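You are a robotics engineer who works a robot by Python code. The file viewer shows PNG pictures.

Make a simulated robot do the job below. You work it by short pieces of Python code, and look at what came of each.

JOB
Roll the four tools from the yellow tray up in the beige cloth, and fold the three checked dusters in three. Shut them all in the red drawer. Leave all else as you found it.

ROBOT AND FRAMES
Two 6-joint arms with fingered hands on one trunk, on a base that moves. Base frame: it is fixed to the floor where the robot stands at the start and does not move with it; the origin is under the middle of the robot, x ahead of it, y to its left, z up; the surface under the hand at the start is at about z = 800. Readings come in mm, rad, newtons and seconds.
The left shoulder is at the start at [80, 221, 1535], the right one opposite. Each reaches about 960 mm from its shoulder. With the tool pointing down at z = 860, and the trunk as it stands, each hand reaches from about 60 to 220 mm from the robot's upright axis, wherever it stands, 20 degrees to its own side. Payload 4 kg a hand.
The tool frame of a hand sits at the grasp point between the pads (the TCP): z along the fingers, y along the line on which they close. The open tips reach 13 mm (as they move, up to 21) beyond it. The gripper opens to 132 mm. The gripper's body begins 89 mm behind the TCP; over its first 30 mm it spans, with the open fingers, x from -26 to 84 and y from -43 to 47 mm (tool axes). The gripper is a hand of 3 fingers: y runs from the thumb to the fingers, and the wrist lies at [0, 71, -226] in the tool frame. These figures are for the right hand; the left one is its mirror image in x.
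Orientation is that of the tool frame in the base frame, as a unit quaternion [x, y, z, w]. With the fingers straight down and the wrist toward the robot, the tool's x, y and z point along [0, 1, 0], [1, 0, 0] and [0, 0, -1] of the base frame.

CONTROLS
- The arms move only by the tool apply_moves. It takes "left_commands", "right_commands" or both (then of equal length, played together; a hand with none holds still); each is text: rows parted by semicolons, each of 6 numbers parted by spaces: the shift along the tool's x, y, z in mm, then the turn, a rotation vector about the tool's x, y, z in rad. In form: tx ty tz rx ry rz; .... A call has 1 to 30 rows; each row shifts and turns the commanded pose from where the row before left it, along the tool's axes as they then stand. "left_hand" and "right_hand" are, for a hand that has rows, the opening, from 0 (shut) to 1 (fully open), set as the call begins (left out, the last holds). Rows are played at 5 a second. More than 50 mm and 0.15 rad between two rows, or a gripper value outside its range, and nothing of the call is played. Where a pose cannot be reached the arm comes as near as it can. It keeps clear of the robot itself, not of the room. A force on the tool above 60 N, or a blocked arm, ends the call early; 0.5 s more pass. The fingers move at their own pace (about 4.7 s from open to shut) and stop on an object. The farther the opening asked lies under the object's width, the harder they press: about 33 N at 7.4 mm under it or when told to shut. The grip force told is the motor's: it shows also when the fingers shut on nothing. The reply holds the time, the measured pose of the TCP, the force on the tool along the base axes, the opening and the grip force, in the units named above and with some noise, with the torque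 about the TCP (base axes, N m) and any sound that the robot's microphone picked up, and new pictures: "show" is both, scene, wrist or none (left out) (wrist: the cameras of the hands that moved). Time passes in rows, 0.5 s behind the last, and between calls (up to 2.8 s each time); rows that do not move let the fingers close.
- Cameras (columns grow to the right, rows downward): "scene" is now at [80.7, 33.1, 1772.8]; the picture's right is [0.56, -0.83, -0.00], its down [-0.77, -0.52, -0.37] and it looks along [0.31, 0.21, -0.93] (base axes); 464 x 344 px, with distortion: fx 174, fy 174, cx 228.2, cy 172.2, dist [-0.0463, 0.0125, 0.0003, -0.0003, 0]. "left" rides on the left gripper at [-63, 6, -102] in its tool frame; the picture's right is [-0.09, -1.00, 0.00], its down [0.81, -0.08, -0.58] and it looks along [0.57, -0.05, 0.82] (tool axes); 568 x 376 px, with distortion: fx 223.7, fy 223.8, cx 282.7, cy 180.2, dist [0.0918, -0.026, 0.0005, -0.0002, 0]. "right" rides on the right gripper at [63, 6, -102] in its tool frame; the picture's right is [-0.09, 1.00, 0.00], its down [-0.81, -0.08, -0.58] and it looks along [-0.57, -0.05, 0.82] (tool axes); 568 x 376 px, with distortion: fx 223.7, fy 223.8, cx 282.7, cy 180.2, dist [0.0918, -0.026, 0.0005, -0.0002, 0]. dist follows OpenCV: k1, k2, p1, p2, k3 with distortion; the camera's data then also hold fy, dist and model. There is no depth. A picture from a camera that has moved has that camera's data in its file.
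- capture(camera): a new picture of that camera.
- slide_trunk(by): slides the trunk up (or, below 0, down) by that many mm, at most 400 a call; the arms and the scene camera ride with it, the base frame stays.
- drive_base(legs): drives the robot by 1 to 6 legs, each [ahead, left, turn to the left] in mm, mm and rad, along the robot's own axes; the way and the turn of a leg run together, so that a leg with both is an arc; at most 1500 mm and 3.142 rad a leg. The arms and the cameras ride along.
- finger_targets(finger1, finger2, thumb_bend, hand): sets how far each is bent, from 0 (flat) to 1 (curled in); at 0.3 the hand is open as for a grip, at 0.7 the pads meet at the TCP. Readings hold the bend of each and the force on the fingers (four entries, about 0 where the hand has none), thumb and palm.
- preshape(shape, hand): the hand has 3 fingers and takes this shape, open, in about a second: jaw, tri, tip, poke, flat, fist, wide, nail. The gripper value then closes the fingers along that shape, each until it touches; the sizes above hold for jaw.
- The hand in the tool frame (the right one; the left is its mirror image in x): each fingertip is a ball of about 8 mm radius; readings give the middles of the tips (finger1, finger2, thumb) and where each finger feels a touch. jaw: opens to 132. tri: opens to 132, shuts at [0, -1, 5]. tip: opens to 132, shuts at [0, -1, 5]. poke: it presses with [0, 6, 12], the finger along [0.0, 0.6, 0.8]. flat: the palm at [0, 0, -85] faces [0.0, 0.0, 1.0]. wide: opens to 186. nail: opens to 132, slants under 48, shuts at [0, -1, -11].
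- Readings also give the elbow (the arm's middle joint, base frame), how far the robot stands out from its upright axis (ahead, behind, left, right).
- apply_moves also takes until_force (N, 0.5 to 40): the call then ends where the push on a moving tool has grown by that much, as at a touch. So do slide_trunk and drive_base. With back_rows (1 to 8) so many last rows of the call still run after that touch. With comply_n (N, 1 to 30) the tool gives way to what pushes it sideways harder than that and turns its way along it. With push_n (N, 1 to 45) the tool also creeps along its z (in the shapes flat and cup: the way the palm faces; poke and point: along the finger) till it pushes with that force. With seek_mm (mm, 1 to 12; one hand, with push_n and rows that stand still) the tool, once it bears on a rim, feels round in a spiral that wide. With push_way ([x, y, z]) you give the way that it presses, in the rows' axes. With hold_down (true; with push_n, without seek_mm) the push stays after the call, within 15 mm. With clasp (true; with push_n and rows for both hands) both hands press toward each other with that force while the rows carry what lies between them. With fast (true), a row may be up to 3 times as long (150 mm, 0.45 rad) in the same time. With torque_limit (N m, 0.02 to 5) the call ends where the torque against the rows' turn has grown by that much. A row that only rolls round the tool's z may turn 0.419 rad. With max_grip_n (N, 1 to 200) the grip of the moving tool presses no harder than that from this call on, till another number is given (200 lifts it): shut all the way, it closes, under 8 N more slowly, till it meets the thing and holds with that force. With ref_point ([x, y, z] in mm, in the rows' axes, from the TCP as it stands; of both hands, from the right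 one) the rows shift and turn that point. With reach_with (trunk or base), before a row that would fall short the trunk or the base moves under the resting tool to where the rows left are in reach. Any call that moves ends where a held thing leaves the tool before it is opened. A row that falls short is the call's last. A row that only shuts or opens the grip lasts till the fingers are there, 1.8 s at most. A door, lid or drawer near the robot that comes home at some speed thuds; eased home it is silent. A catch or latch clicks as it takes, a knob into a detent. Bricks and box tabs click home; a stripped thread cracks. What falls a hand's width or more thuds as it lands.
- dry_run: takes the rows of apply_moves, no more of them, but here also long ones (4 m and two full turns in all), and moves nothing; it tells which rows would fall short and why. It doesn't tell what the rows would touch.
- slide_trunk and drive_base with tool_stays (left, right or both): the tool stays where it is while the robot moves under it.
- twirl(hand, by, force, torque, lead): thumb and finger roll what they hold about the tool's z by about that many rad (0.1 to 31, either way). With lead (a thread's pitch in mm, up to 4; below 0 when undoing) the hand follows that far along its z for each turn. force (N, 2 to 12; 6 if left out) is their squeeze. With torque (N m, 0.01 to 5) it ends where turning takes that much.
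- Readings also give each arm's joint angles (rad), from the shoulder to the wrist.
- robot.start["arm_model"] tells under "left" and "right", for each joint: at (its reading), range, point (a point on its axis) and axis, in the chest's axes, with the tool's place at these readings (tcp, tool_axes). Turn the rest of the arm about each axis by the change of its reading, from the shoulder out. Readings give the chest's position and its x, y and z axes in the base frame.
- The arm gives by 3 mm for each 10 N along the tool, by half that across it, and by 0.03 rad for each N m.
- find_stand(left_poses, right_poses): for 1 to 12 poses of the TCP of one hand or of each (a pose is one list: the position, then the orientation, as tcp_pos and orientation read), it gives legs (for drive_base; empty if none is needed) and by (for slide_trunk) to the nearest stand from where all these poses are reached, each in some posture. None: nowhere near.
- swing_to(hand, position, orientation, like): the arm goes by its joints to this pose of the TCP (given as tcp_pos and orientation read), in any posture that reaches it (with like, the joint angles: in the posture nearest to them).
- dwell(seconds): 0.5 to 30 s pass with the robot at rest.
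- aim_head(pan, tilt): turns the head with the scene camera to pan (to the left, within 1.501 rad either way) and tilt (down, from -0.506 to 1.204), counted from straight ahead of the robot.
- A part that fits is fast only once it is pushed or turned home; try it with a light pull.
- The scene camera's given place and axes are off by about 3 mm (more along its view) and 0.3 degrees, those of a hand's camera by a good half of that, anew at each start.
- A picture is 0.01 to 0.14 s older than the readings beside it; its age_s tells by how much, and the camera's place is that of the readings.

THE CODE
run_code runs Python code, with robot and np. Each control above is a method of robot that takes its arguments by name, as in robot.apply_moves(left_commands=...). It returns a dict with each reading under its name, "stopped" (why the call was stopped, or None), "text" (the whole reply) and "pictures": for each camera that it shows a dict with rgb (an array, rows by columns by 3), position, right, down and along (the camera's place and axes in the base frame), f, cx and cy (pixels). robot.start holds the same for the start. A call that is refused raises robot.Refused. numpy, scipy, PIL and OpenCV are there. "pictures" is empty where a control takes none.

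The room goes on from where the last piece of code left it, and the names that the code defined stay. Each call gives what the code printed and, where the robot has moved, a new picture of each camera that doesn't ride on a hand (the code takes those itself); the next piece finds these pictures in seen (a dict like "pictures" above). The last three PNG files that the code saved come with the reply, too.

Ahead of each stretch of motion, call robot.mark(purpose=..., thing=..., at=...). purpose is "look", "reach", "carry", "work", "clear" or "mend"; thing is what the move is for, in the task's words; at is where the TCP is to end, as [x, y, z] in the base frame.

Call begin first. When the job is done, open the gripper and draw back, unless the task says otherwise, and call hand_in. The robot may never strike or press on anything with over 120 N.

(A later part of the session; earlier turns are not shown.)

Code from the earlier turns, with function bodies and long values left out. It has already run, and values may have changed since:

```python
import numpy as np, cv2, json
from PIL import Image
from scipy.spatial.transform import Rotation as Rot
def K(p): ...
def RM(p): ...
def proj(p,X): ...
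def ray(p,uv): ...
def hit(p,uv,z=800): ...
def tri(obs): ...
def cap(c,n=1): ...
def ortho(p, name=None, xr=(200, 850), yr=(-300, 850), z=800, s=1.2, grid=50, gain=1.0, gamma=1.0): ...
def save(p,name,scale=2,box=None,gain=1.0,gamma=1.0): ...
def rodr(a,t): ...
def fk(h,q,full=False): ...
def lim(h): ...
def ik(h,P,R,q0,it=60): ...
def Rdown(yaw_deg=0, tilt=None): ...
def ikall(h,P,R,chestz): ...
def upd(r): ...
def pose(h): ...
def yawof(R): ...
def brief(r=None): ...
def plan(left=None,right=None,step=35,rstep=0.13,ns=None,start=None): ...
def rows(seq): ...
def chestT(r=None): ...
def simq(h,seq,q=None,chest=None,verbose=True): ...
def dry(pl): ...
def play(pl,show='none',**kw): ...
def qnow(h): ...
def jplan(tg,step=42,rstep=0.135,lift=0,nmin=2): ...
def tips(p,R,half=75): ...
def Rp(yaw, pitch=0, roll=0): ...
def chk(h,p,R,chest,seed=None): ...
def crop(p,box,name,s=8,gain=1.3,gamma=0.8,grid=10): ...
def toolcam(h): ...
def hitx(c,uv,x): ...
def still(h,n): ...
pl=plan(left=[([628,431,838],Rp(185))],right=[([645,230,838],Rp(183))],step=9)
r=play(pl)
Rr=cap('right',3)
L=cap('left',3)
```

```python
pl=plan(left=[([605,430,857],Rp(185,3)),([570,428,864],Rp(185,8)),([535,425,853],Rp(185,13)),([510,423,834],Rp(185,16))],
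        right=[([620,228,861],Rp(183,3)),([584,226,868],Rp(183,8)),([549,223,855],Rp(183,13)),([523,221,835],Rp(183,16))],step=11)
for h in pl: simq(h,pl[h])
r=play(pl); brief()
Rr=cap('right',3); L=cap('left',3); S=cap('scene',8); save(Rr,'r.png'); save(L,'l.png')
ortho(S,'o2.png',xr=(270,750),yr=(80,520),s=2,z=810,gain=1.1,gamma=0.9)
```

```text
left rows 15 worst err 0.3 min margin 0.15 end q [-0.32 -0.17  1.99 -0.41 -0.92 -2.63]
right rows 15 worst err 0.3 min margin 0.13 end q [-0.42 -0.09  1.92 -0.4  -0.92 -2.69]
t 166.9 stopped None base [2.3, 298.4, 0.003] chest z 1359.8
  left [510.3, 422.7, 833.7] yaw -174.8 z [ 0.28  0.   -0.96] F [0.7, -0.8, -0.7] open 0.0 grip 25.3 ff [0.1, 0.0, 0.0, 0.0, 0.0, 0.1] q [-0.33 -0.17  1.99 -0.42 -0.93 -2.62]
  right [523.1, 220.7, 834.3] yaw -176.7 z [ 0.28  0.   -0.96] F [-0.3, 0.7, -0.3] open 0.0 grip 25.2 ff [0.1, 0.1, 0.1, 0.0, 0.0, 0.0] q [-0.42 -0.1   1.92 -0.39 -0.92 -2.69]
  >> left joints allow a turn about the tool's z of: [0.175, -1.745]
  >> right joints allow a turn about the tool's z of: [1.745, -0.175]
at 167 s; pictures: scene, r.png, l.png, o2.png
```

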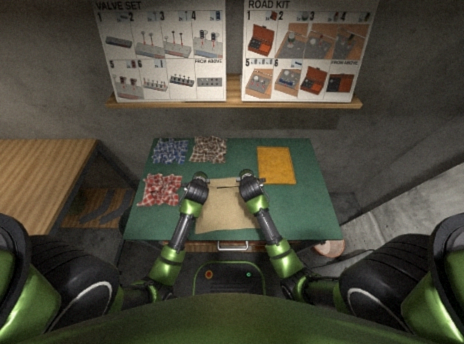

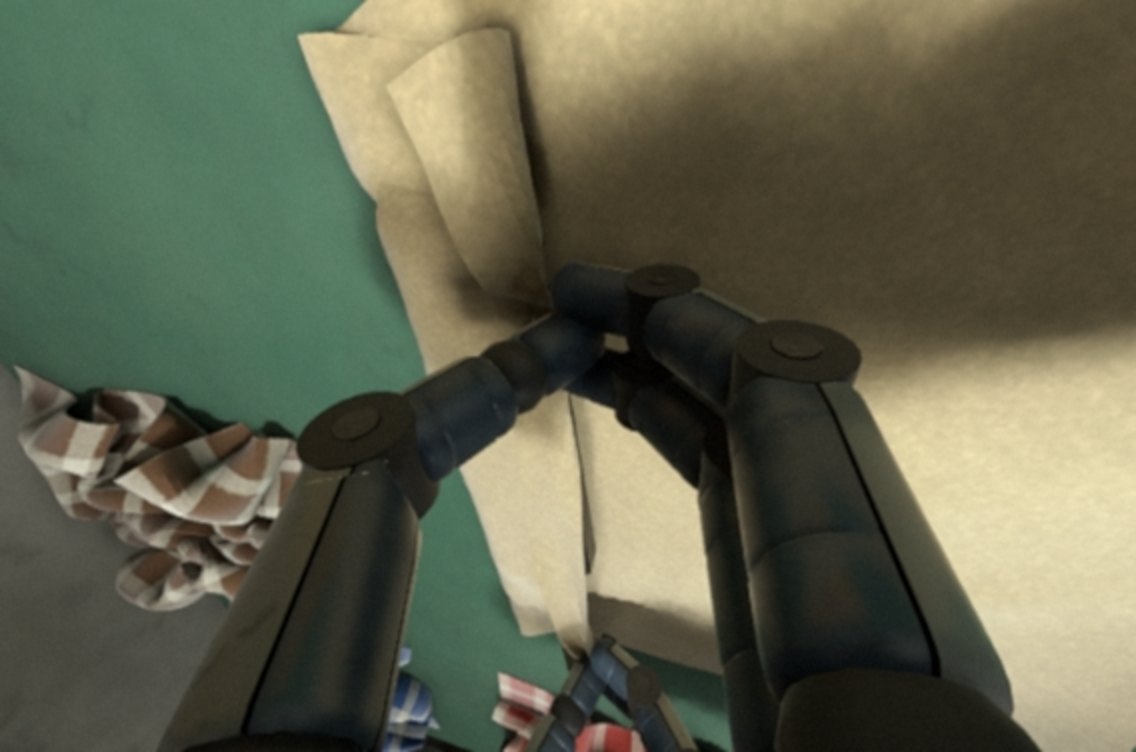

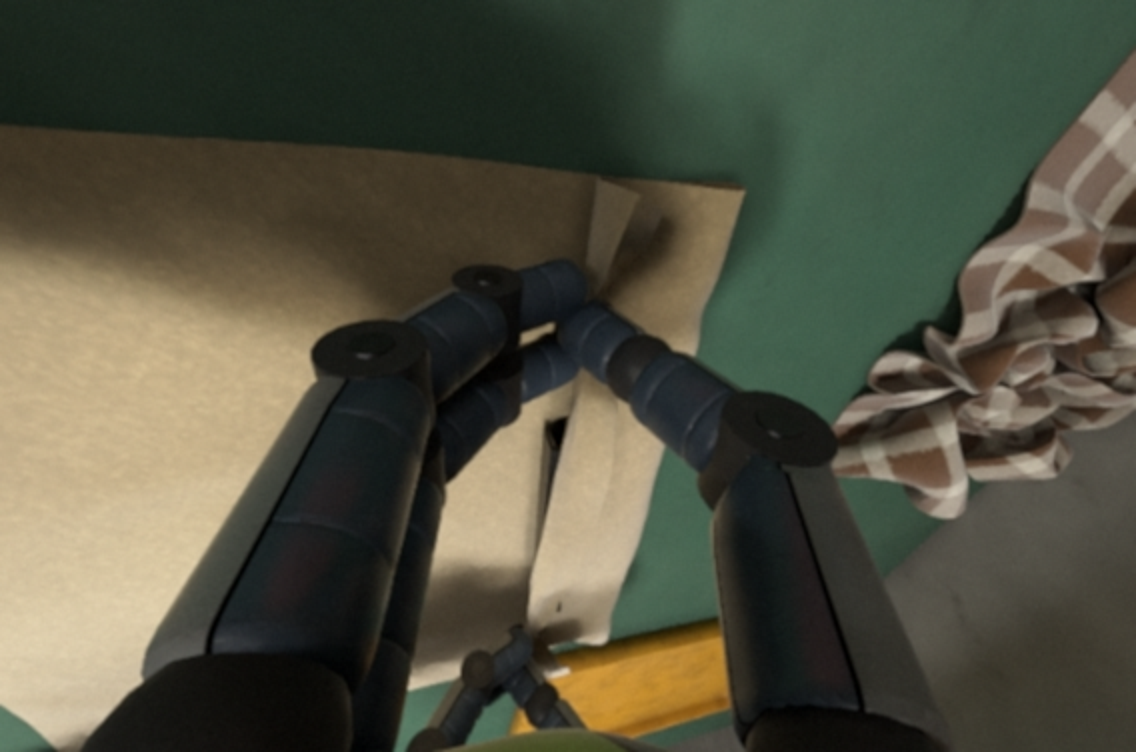

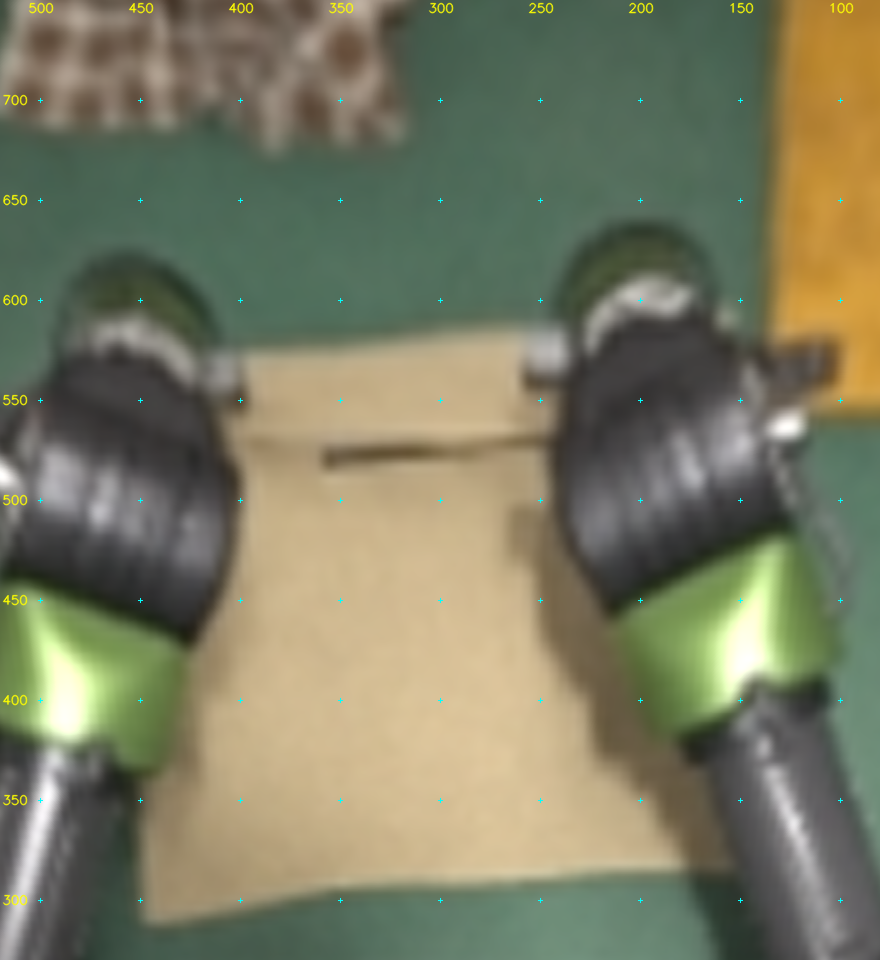

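```python
pl=plan(left=[([498,425,826],Rp(185,18)),([492,425,819],Rp(185,20))],right=[([511,218,827],Rp(183,18)),([505,218,819],Rp(183,20))],step=7)
r=play(pl); brief()
Rr=cap('right',3); L=cap('left',3); S=cap('scene',8); save(Rr,'r.png'); save(L,'l.png')
ortho(S,'o2.png',xr=(270,750),yr=(80,520),s=2,z=810,gain=1.1,gamma=0.9)
```

```text
t 169.0 stopped None base [2.3, 298.4, 0.003] chest z 1359.8
  left [491.9, 423.9, 819.6] yaw -174.8 z [ 0.34 -0.   -0.94] F [1.3, -3.3, 0.0] open 0.0 grip 24.1 ff [0.0, 0.1, 0.0, 0.0, 0.0, 0.0] q [-0.36 -0.26  2.   -0.51 -0.8  -2.52]
  right [504.6, 218.4, 819.4] yaw -176.7 z [ 0.35  0.01 -0.94] F [-0.6, 2.1, 0.0] open 0.0 grip 25.5 ff [0.1, 0.1, 0.0, 0.0, 0.1, 0.0] q [-0.46 -0.19  1.94 -0.5  -0.8  -2.58]
  >> left joints allow a turn about the tool's z of: [0.175, -1.745]
  >> right joints allow a turn about the tool's z of: [1.92, -0.175]
at 169 s; pictures: scene, r.png, l.png, o2.png
```

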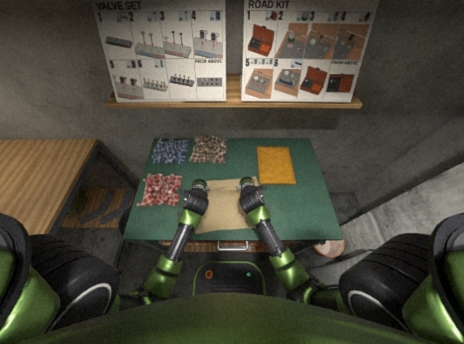

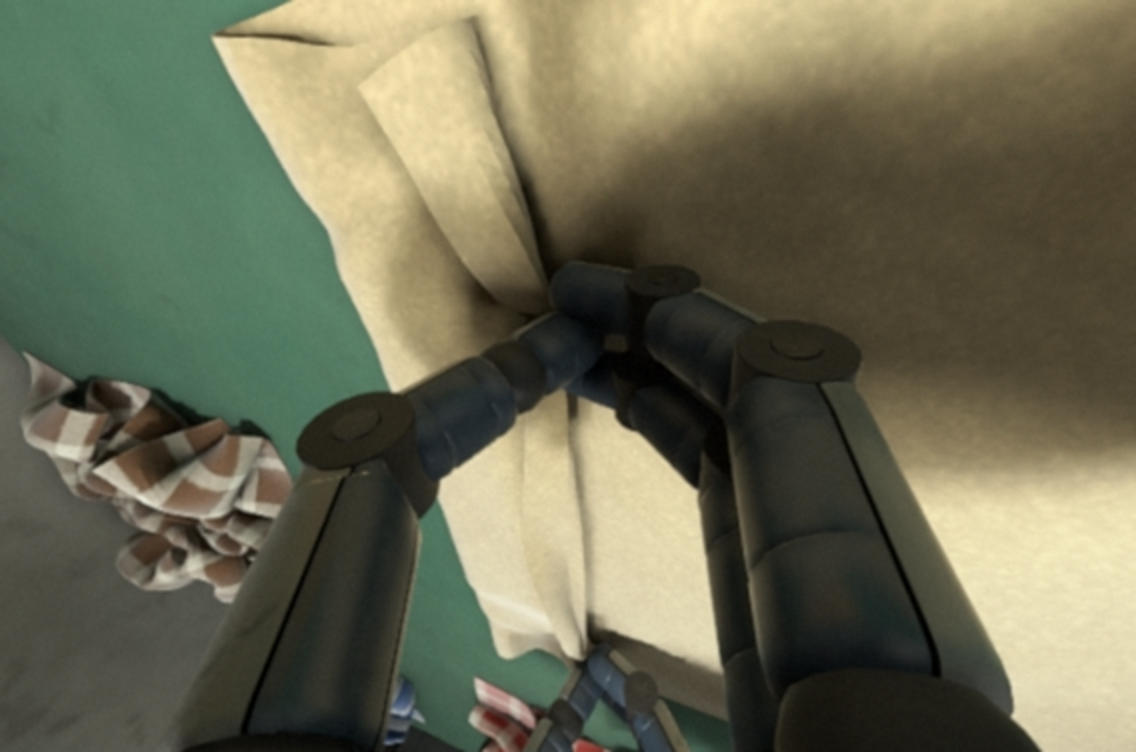

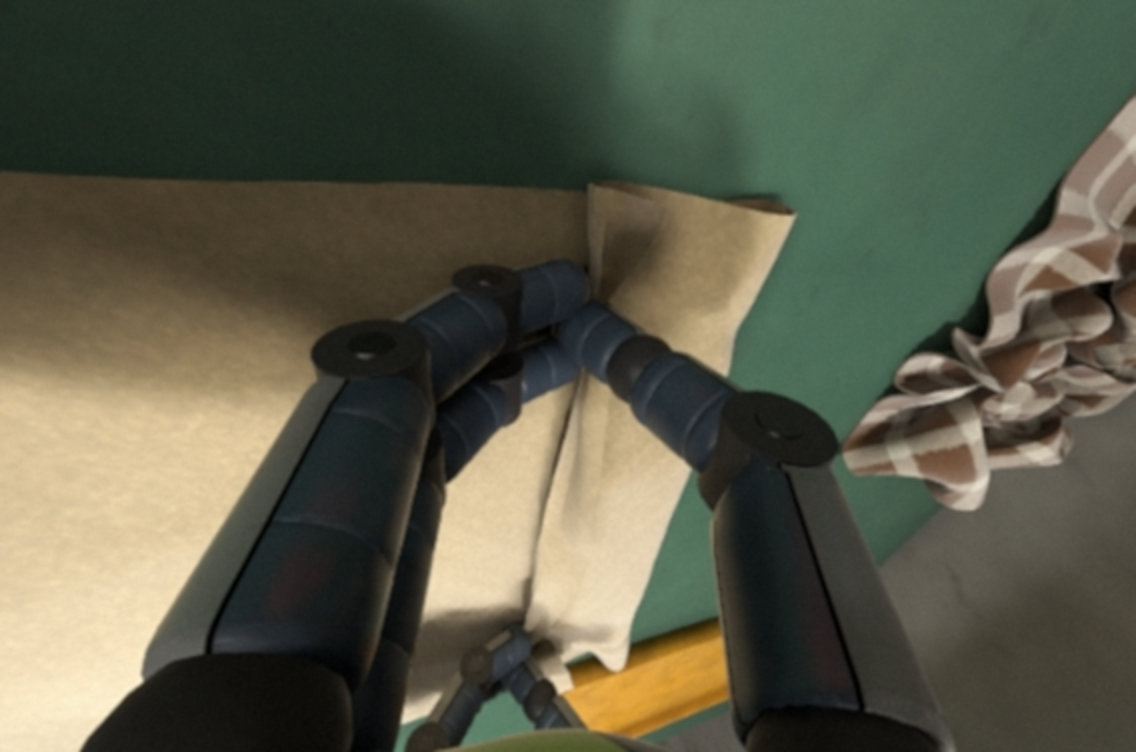

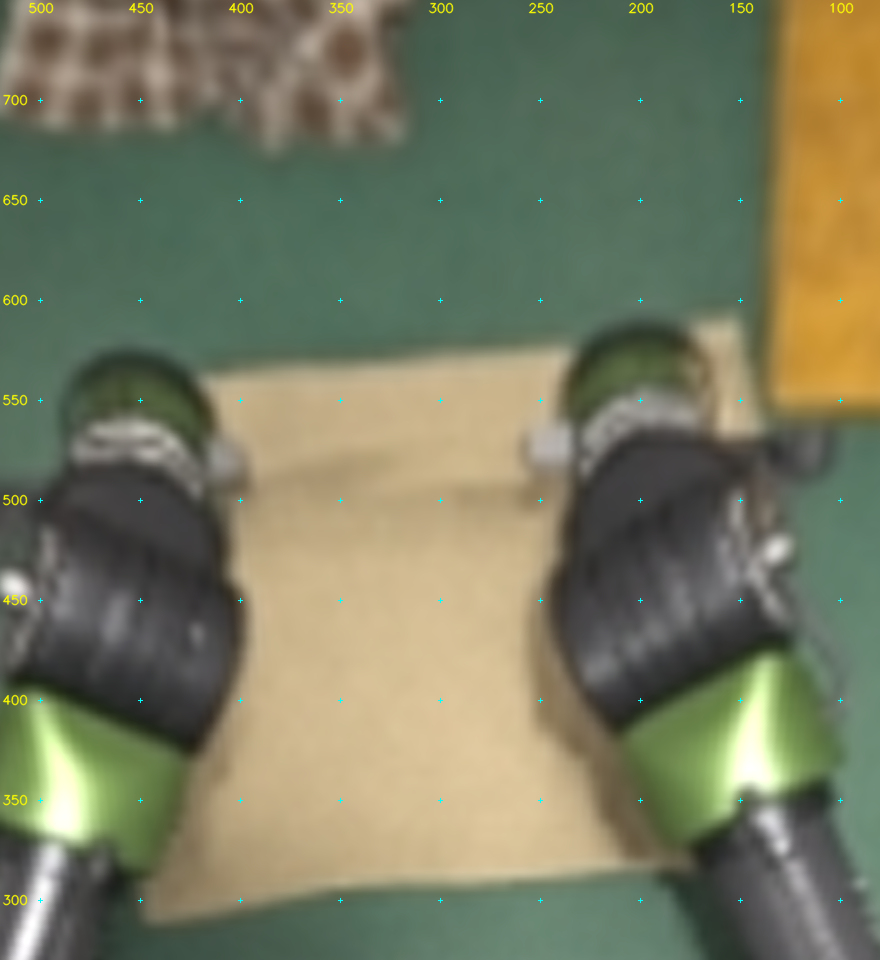

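```python
AX=4.0
def Rroll(h,th,lean=9,ax=None):
    s=1 if h=='left' else -1
    return Rot.from_euler('z',AX if ax is None else ax,degrees=True).as_matrix()@Rot.from_euler('y',-th,degrees=True).as_matrix()@Rot.from_euler('x',-s*lean,degrees=True).as_matrix()@Rdown(180)
robot.mark(purpose='clear',thing='edge of the beige cloth',at=[495,425,850])
pl=plan(left=[([490,424,822],Rp(185,20)),([484,423,835],Rp(185,18)),([500,410,865],Rroll('left',8,4))],right=[([503,219,822],Rp(183,20)),([497,219,835],Rp(183,18)),([512,225,865],Rroll('right',8,4))],ns=[4,2,3])
r=play(pl,left_hand=0.3,right_hand=0.3); brief()
Rr=cap('right',3); L=cap('left',3); S=cap('scene',8); save(Rr,'r.png'); save(L,'l.png')
ortho(S,'o2.png',xr=(270,750),yr=(80,520),s=2,z=810,gain=1.1,gamma=0.9)
```

```text
t 172.1 stopped None base [2.3, 298.4, 0.003] chest z 1359.8
  left [499.6, 411.1, 864.7] yaw -175.7 z [ 0.15 -0.06 -0.99] F [0.2, 0.0, -0.7] open 39.1 grip 0.1 ff [0.1, 0.0, 0.0, 0.1, 0.0, 0.1] q [-0.31 -0.1   2.06 -0.26 -1.15 -2.73]
  right [512.9, 224.3, 863.7] yaw -175.9 z [ 0.13  0.07 -0.99] F [-0.1, 0.1, -0.5] open 39.4 grip 0.1 ff [0.1, 0.1, 0.0, 0.0, 0.0, 0.0] q [-0.36 -0.04  2.   -0.18 -1.14 -2.83]
  >> left joints allow a turn about the tool's z of: [0.175, -1.396]
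  >> right joints allow a turn about the tool's z of: [1.571, 0.0]
at 172 s; pictures: scene, r.png, l.png, o2.png
```

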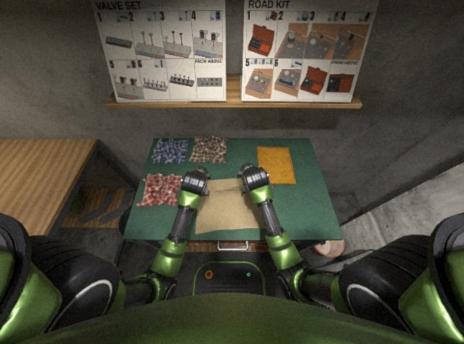

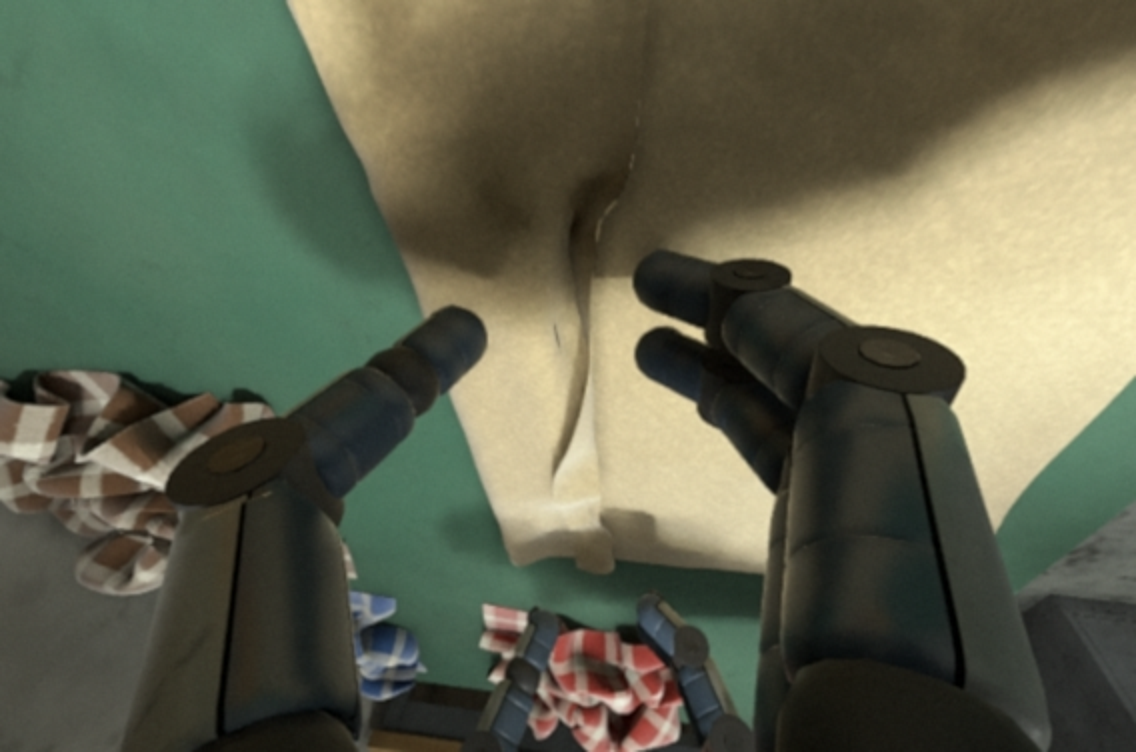

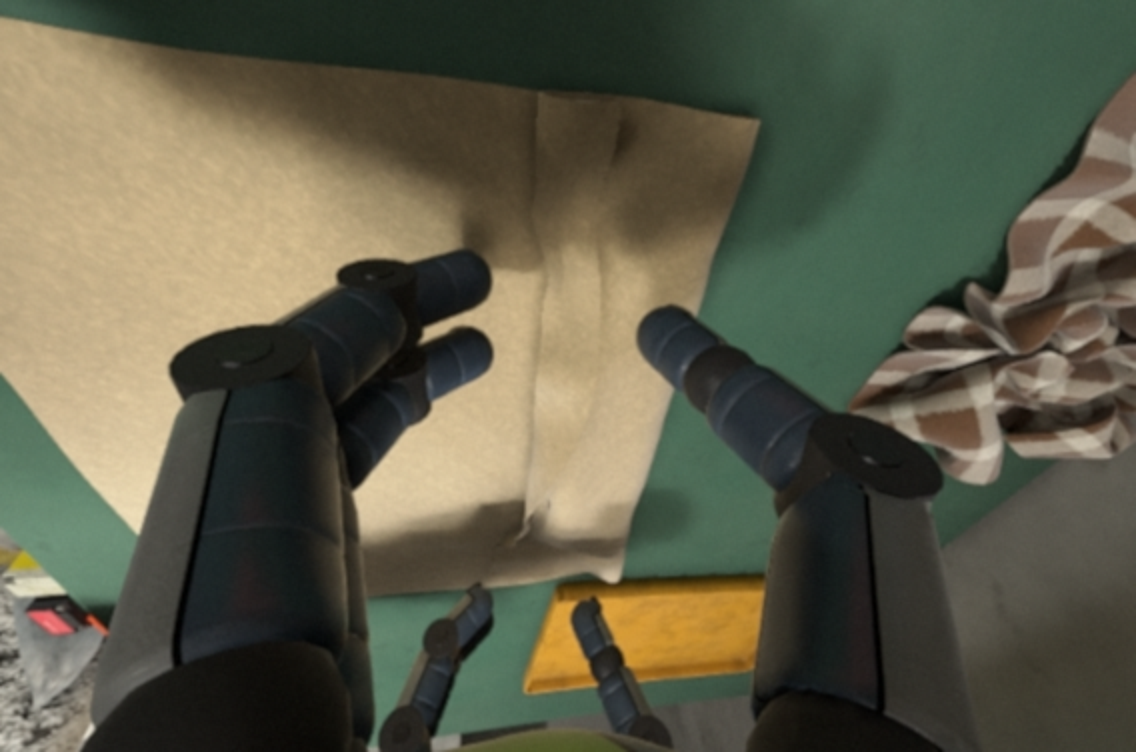

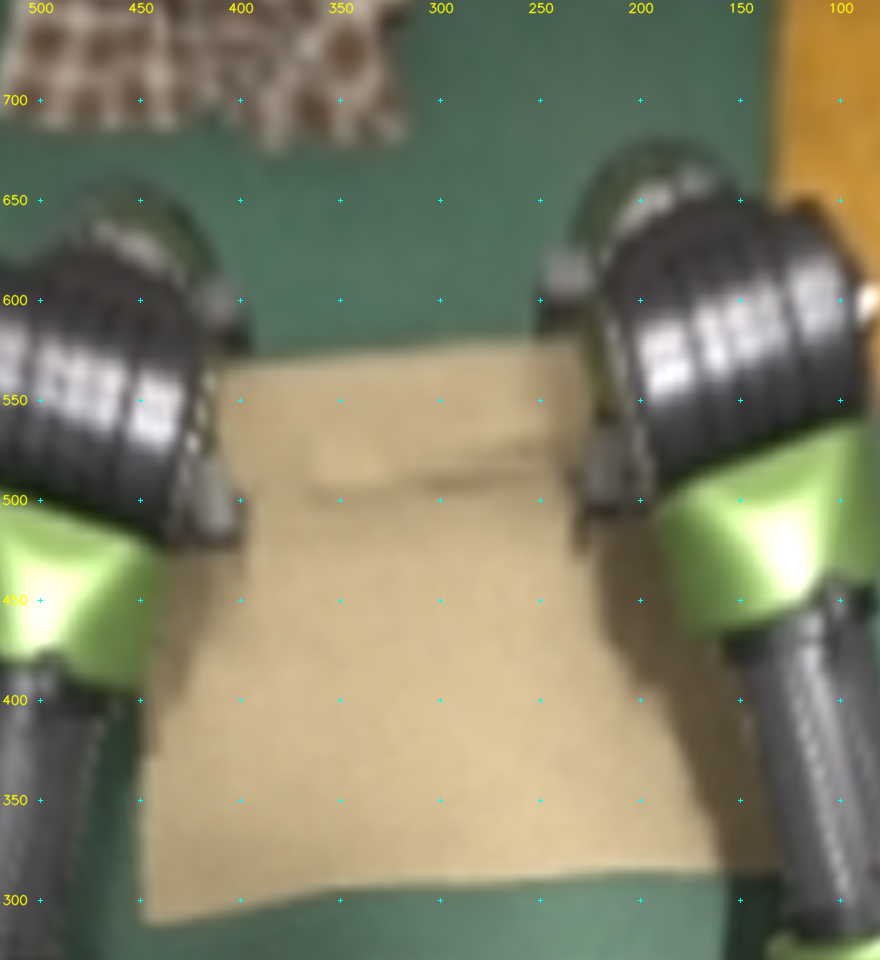

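```python
Rr=cap('right',10); L=cap('left',10)
print(hit(Rr,[(278.5,167)],823))
def enh(im,s=25,k=3.0):
    g=im.astype(np.float32); b=cv2.GaussianBlur(g,(0,0),s); g2=cv2.GaussianBlur(g,(0,0),1.5)
    return np.clip(150+(g2/(b+5)-1)*150*k,0,255).astype(np.uint8)
a=ortho(Rr,None,xr=(440,620),yr=(130,490),z=815,s=3.2,grid=20,gain=1.0)
b=ortho(L,None,xr=(440,620),yr=(130,490),z=815,s=3.2,grid=20,gain=1.15)
Image.fromarray(np.vstack([a,b])).save('o.png')
def W(x,v,z,ax=None,x0=545,y0=304):
    a=np.radians(AX if ax is None else ax)
    return np.array([x-v*np.sin(a),y0+(x-x0)*np.tan(a)+v*np.cos(a),z])
def both(x,z,th,v=46,lean=9):
    return {'left':(W(x,v,z),Rroll('left',th,lean)),'right':(W(x,-v,z),Rroll('right',th,lean))}
def plan2(keys,**k):
    return plan(left=[q['left'] for q in keys],right=[q['right'] for q in keys],**k)
pl=plan2([both(553,855,-8),both(553,835,-8),both(470,835,-8),both(330,835,-8),both(330,835,20)],step=30)
for h in pl: simq(h,pl[h])
dry(pl)
```

```text
[[522.77437052 254.20867301 823.        ]]
left rows 16 worst err 0.1 min margin 0.26 end q [-0.99 -0.53  2.22 -0.9  -1.09 -1.87]
right rows 16 worst err 0.3 min margin 0.17 end q [-0.82 -0.59  2.25 -0.73 -0.84 -2.1 ]
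every row is in reach
left fingertips at the last pose, as now bent (base frame): [[303.0, 344.0, 818.0], [303.0, 321.0, 823.0], [356.0, 336.0, 841.0]]
right fingertips at the last pose, as now bent (base frame): [[310.0, 231.0, 819.0], [307.0, 255.0, 822.0], [362.0, 246.0, 841.0]]
at 172 s; pictures: scene, o.png
```

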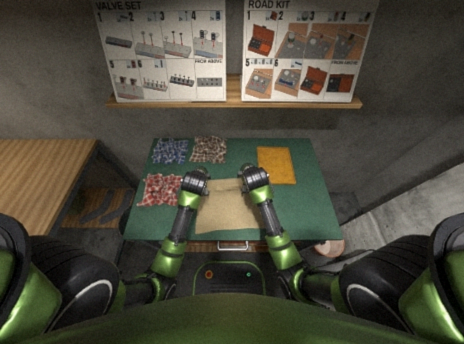

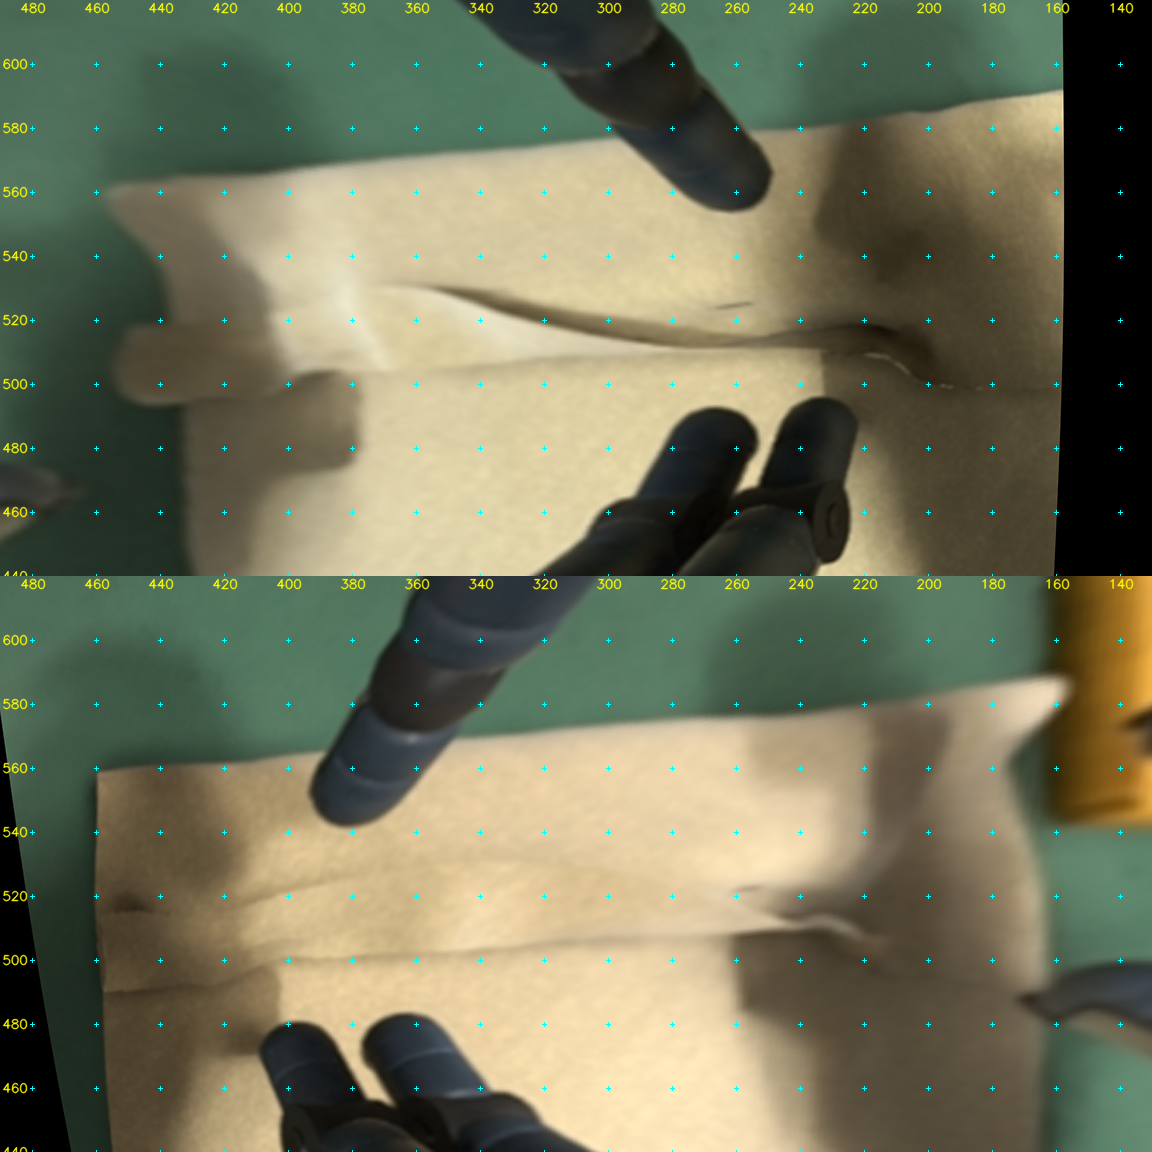

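```python
robot.mark(purpose='work',thing='beige cloth: roll up the tools',at=[500,304,835])
r=play(plan2([both(535,858,-2,60,7),both(549,846,-6)],step=14),left_hand=0.125,right_hand=0.125); 
r=play(plan2([both(549,826,-6)],step=4),until_force=3); brief()
r=play(still(['left','right'],4),push_n=3.5); brief()
def drag(d,n,dth=0,**k):
    a=np.radians(AX); u=np.array([-np.cos(a),-np.sin(a),0]); ks={}
    for h in ('left','right'):
        p,R=pose(h); ks[h]=[(p+u*d,Rot.from_rotvec(np.radians(-dth)*np.array([-np.sin(a),np.cos(a),0])).as_matrix()@R)]
    return play(plan(left=ks['left'],right=ks['right'],ns=[n]),**k)
r=drag(42,10,push_n=3.5); brief()
def look(xr=(400,620),z=815):
    global Rr,L,S
    Rr=cap('right',4); L=cap('left',4); S=cap('scene',8)
    Image.fromarray(np.hstack([np.clip(L['rgb']*1.15,0,255),np.clip(Rr['rgb']*1.1,0,255)]).astype(np.uint8)).resize((1704,564),Image.BICUBIC).save('lr.png')
    ortho(S,'o2.png',xr=(250,650),yr=(80,520),s=2,z=810,gain=1.1,gamma=0.9)
look()
```

```text
t 176.6 stopped stopped in row 5 (right hand): the force on the tool changed by as much as was asked; the commanded pose now lies on the row's line, as far along as the tool got base [2.3, 298.4, 0.003] chest z 1359.7
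  left [546.6, 350.1, 835.8] yaw -176.0 z [-0.09 -0.16 -0.98] F [-0.4, 0.2, 0.8] open 17.1 grip 0.0 ff [0.0, 0.0, 0.0, 0.0, 0.1, 0.0] q [-0.32  0.17  1.72 -0.11 -1.28 -2.69]
  right [553.1, 258.2, 836.1] yaw -176.0 z [-0.12  0.15 -0.98] F [-0.1, -0.5, 1.6] open 16.5 grip 0.2 ff [1.5, 0.0, 0.0, 0.0, 0.0, 0.0] q [-0.32  0.2   1.67 -0.02 -1.27 -2.82]
  >> left joints allow a turn about the tool's z of: [0.175, -1.396]
  >> right joints allow a turn about the tool's z of: [1.571, -0.175]
  >> stopped in row 5 (right hand): the force on the tool changed by as much as was asked; the commanded pose now lies on the row's line, as far along as the tool got
t 177.8 stopped None base [2.3, 298.4, 0.003] chest z 1359.8
  left [545.9, 350.2, 835.0] yaw -176.0 z [-0.09 -0.16 -0.98] F [-0.2, 0.4, 3.6] open 17.1 grip 0.1 ff [0.1, 0.1, 0.0, 0.0, 0.1, 0.0] q [-0.32  0.17  1.72 -0.11 -1.28 -2.69]
  right [552.5, 258.3, 836.2] yaw -175.8 z [-0.12  0.15 -0.98] F [-0.1, -0.1, 3.4] open 16.2 grip 0.1 ff [3.2, 0.0, 0.1, 0.1, 0.0, 0.1] q [-0.32  0.2   1.67 -0.02 -1.27 -2.82]
  >> left joints allow a turn about the tool's z of: [0.175, -1.396]
  >> right joints allow a turn about the tool's z of: [1.571, -0.175]
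t 180.4 stopped None base [2.3, 298.4, 0.003] chest z 1359.8
  left [504.2, 347.9, 835.7] yaw -176.0 z [-0.09 -0.16 -0.98] F [0.7, -0.2, 2.9] open 15.7 grip 0.0 ff [0.0, 0.1, 0.0, 0.0, 0.0, 0.0] q [-0.36  0.07  1.84 -0.13 -1.31 -2.66]
  right [510.9, 254.7, 836.3] yaw -175.8 z [-0.12  0.15 -0.98] F [0.8, -0.2, 4.9] open 16.2 grip 0.1 ff [4.1, 0.1, 0.1, 0.0, 0.0, 0.0] q [-0.35  0.1   1.81 -0.04 -1.3  -2.8 ]
  >> left joints allow a turn about the tool's z of: [0.175, -1.222]
  >> right joints allow a turn about the tool's z of: [1.396, -0.175]
at 180 s; pictures: scene, lr.png, o2.png
```

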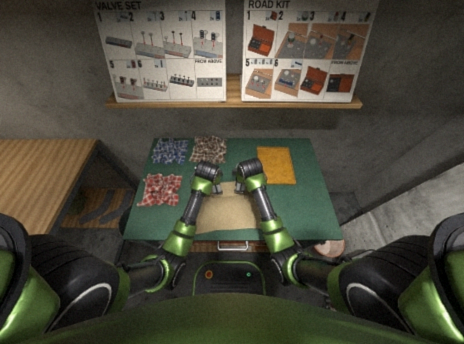

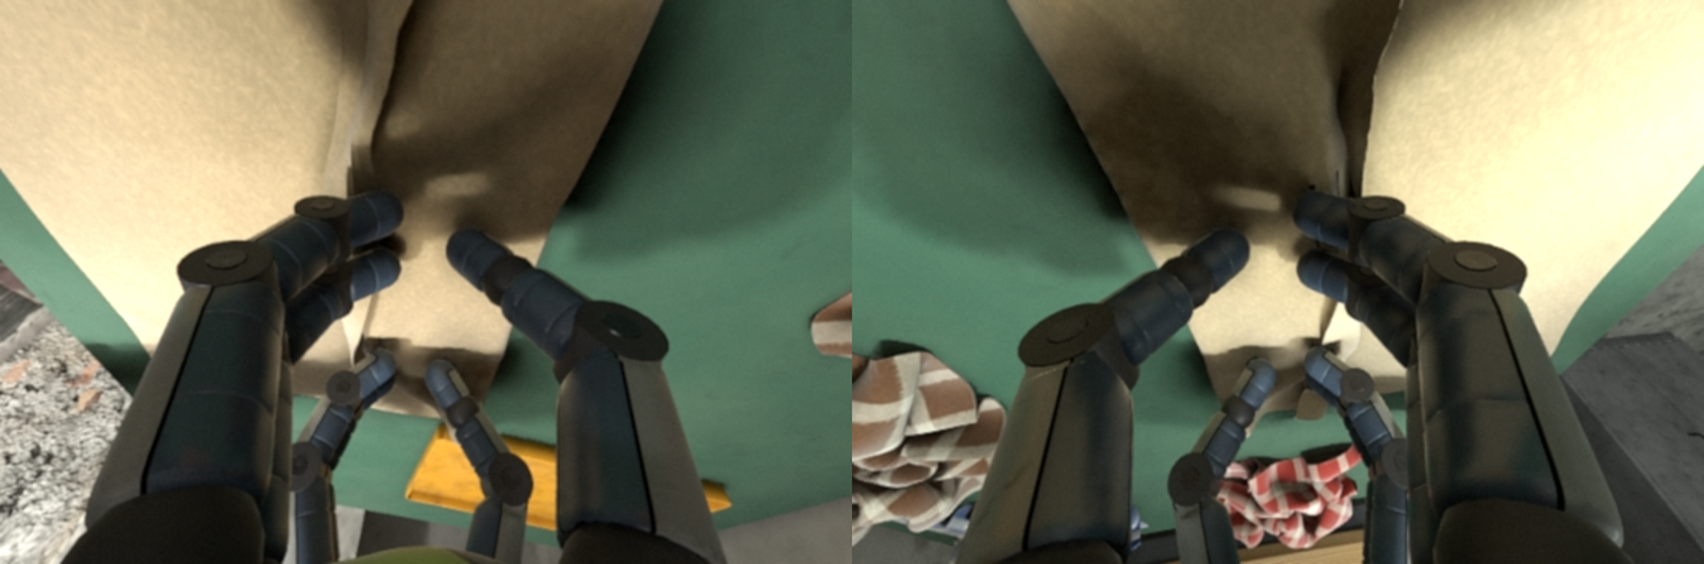

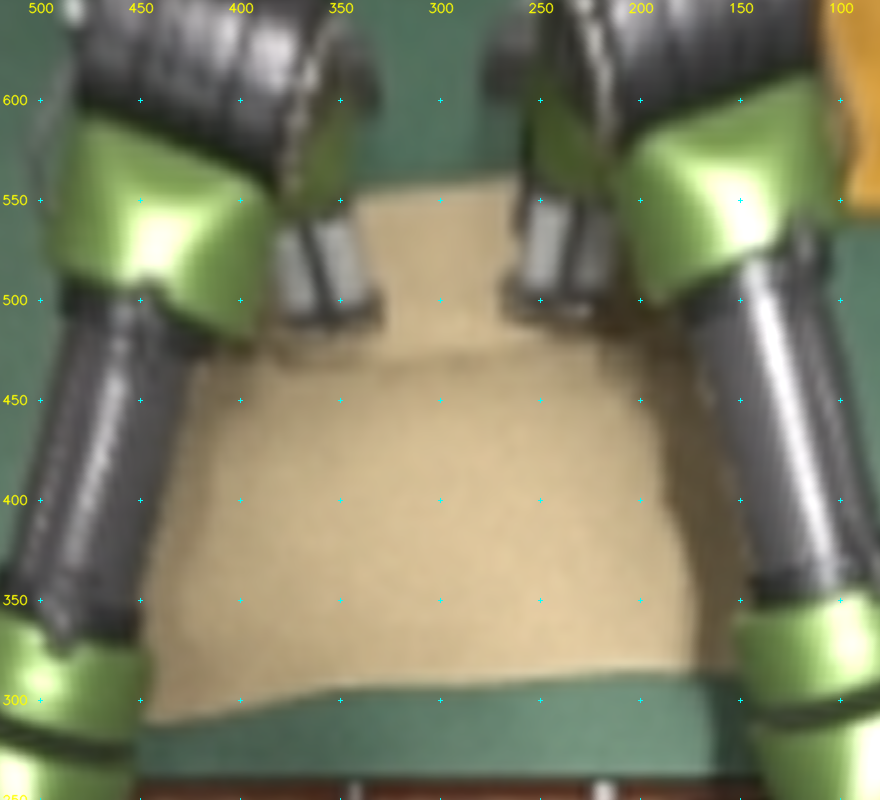

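```python
robot.mark(purpose='mend',thing='beige cloth: gather the tools in the fold',at=[555,304,819])
r=play(plan2([both(509,852,-4)],ns=[2]))
r=play(plan2([both(524,852,0,46,8),both(524,846,0,46,8)],ns=[8,8]),left_hand=0.86,right_hand=0.86); brief()
r=play(plan2([both(524,819,0,46,8)],step=7),until_force=4); brief()
look()
```

```text
t 185.6 stopped None base [2.3, 298.4, 0.003] chest z 1359.8
  left [520.8, 348.2, 846.9] yaw -175.9 z [ 0.01 -0.14 -0.99] F [-0.2, 0.4, 0.2] open 114.8 grip 0.0 ff [0.0, 0.1, 0.0, 0.0, 0.0, 0.0] q [-0.38  0.06  1.87 -0.19 -1.24 -2.65]
  right [526.7, 256.4, 846.6] yaw -176.3 z [-0.01  0.14 -0.99] F [-0.2, -0.3, -0.4] open 113.4 grip 0.1 ff [0.0, 0.0, 0.0, 0.0, 0.0, 0.0] q [-0.36  0.08  1.84 -0.09 -1.21 -2.79]
  >> left joints allow a turn about the tool's z of: [0.175, -1.396]
  >> right joints allow a turn about the tool's z of: [1.396, -0.175]
t 187.2 stopped None base [2.3, 298.4, 0.003] chest z 1359.8
  left [520.1, 348.1, 819.5] yaw -176.0 z [ 0.01 -0.14 -0.99] F [-0.5, 0.3, 0.4] open 114.8 grip 0.1 ff [0.0, 0.1, 0.0, 0.1, 0.0, 0.1] q [-0.38  0.04  1.81 -0.2  -1.17 -2.63]
  right [527.4, 256.7, 819.0] yaw -175.8 z [-0.01  0.14 -0.99] F [-0.2, -0.2, -0.2] open 113.4 grip 0.1 ff [0.0, 0.0, 0.1, 0.0, 0.0, 0.0] q [-0.37  0.07  1.77 -0.1  -1.14 -2.79]
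  >> left joints allow a turn about the tool's z of: [0.175, -1.396]
  >> right joints allow a turn about the tool's z of: [1.571, -0.175]
at 187 s; pictures: scene, lr.png, o2.png
```

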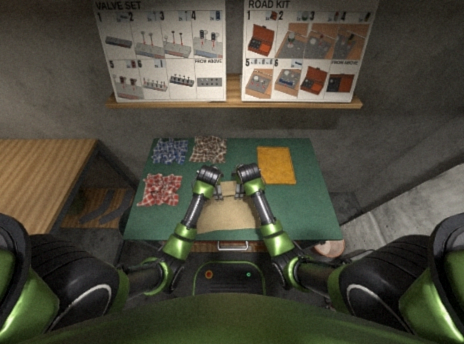

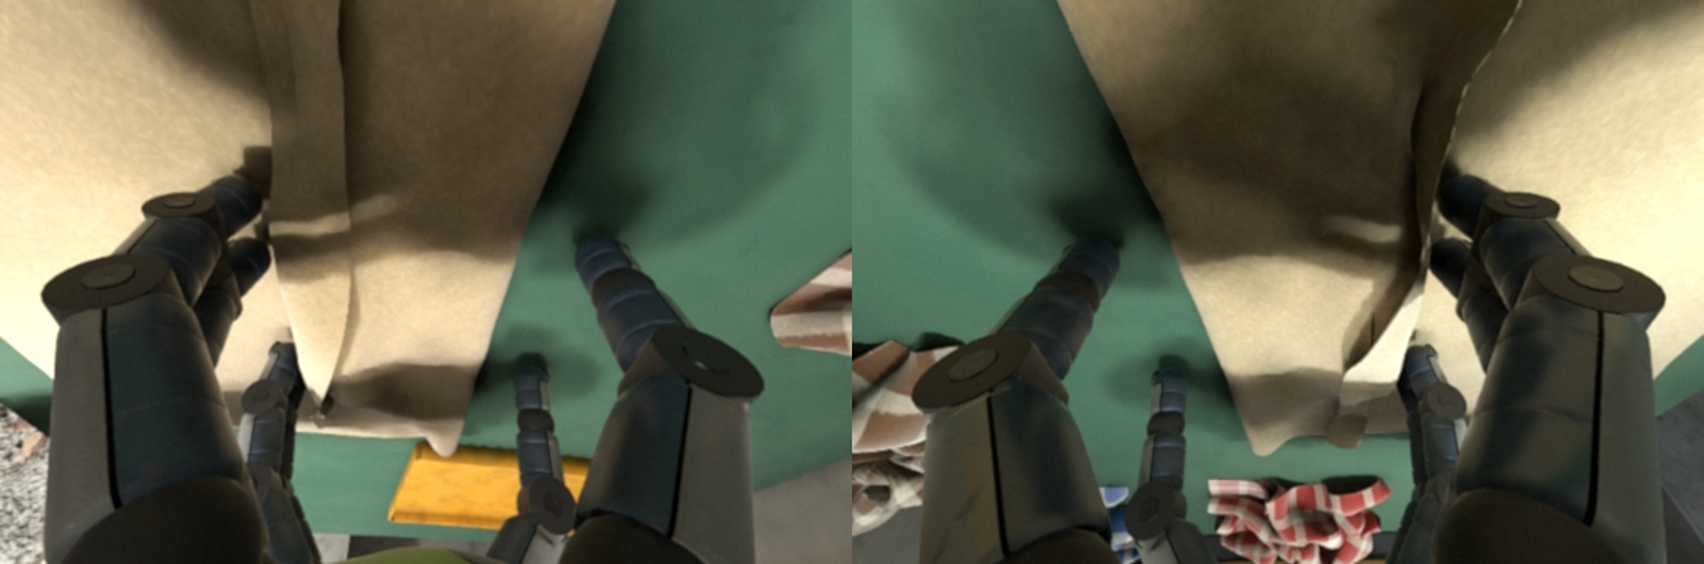

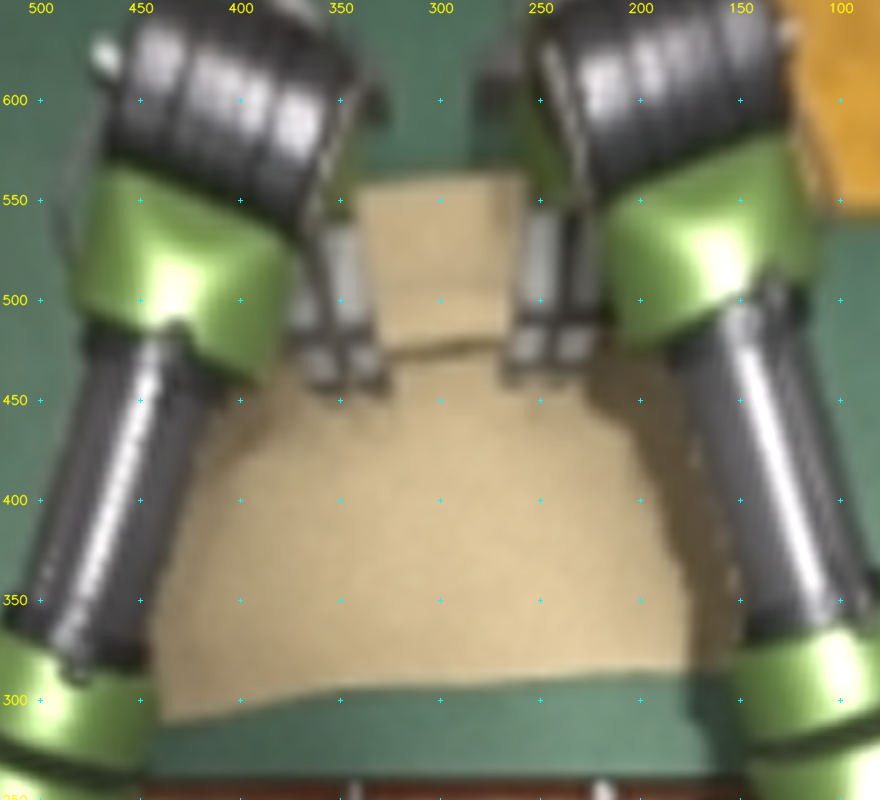

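```python
r=play(plan2([both(556,819,0,46,8)],ns=[12]),left_hand=0.37,right_hand=0.37,max_grip_n=10); brief()
look()
```

```text
t 190.5 stopped stopped in row 12 (left hand): the held thing left the tool; the commanded pose is now the measured one base [2.3, 298.4, 0.003] chest z 1359.7
  left [552.6, 350.6, 820.1] yaw -176.4 z [ 0.01 -0.14 -0.99] F [-0.8, 0.5, 0.6] open 52.5 grip 0.1 ff [0.3, 0.0, 0.0, 0.1, 0.1, 0.0] q [-0.34  0.12  1.72 -0.18 -1.14 -2.67]
  right [560.3, 259.0, 822.2] yaw -176.1 z [-0.    0.14 -0.99] F [-1.0, -0.1, 2.1] open 40.6 grip 1.0 ff [0.8, 0.6, 0.0, 0.0, 0.7, 0.0] q [-0.34  0.15  1.68 -0.08 -1.12 -2.81]
  >> left joints allow a turn about the tool's z of: [0.175, -1.571]
  >> right joints allow a turn about the tool's z of: [1.745, 0.0]
  >> stopped in row 12 (left hand): the held thing left the tool; the commanded pose is now the measured one
at 191 s; pictures: scene, lr.png, o2.png
```

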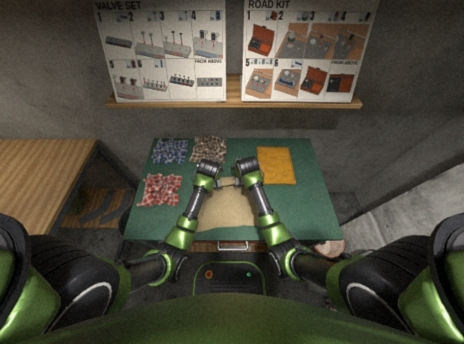

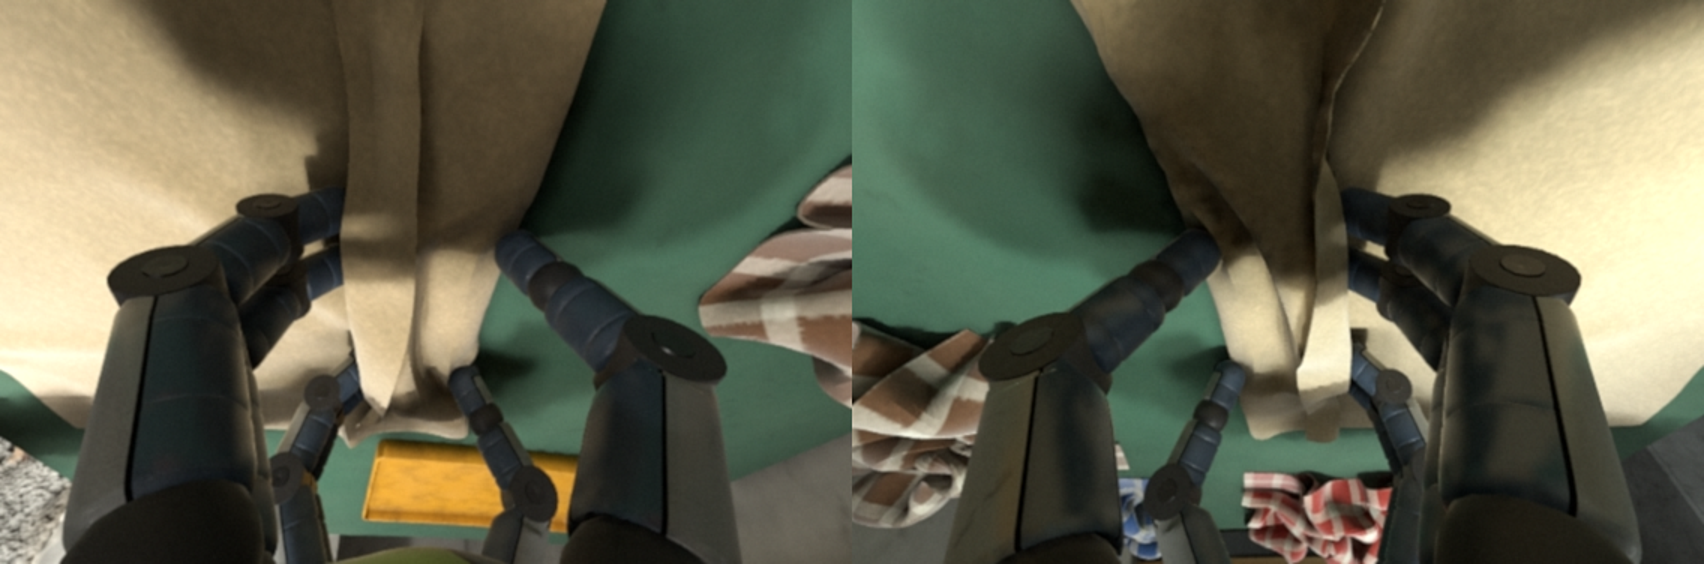

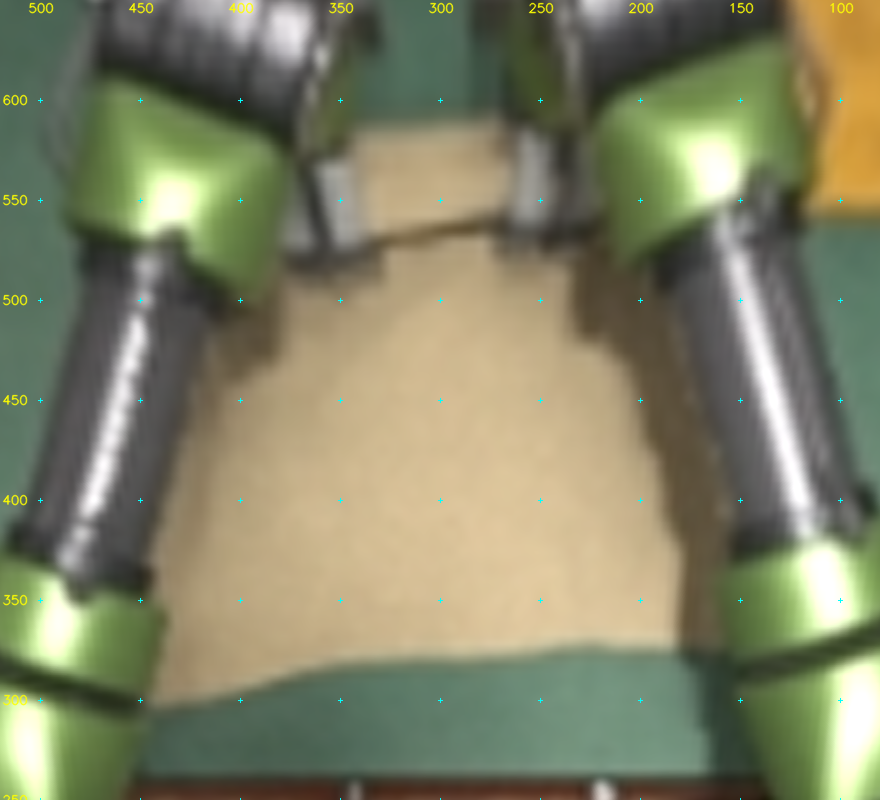

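```python
r=play(plan2([both(558,819,0,46,8)],ns=[4]),left_hand=0.27,right_hand=0.27,max_grip_n=8); brief()
look()
```

```text
t 193.2 stopped stopped in row 4 (right hand): the held thing left the tool; the commanded pose is now the measured one base [2.2, 298.4, 0.003] chest z 1359.6
  left [555.8, 350.8, 822.6] yaw -176.1 z [ 0.01 -0.14 -0.99] F [-1.7, 0.6, 3.5] open 45.2 grip 8.2 ff [5.0, 5.4, 0.0, 0.0, 1.1, 0.1] q [-0.34  0.13  1.71 -0.18 -1.14 -2.67]
  right [561.6, 259.1, 822.5] yaw -175.9 z [-0.    0.14 -0.99] F [-1.3, -0.6, 3.7] open 43.2 grip 7.9 ff [5.5, 5.8, 0.1, 0.0, 10.7, 0.1] q [-0.34  0.15  1.68 -0.08 -1.12 -2.81]
  >> left joints allow a turn about the tool's z of: [0.175, -1.571]
  >> right joints allow a turn about the tool's z of: [1.745, 0.0]
  >> stopped in row 4 (right hand): the held thing left the tool; the commanded pose is now the measured one
at 193 s; pictures: scene, lr.png, o2.png
```

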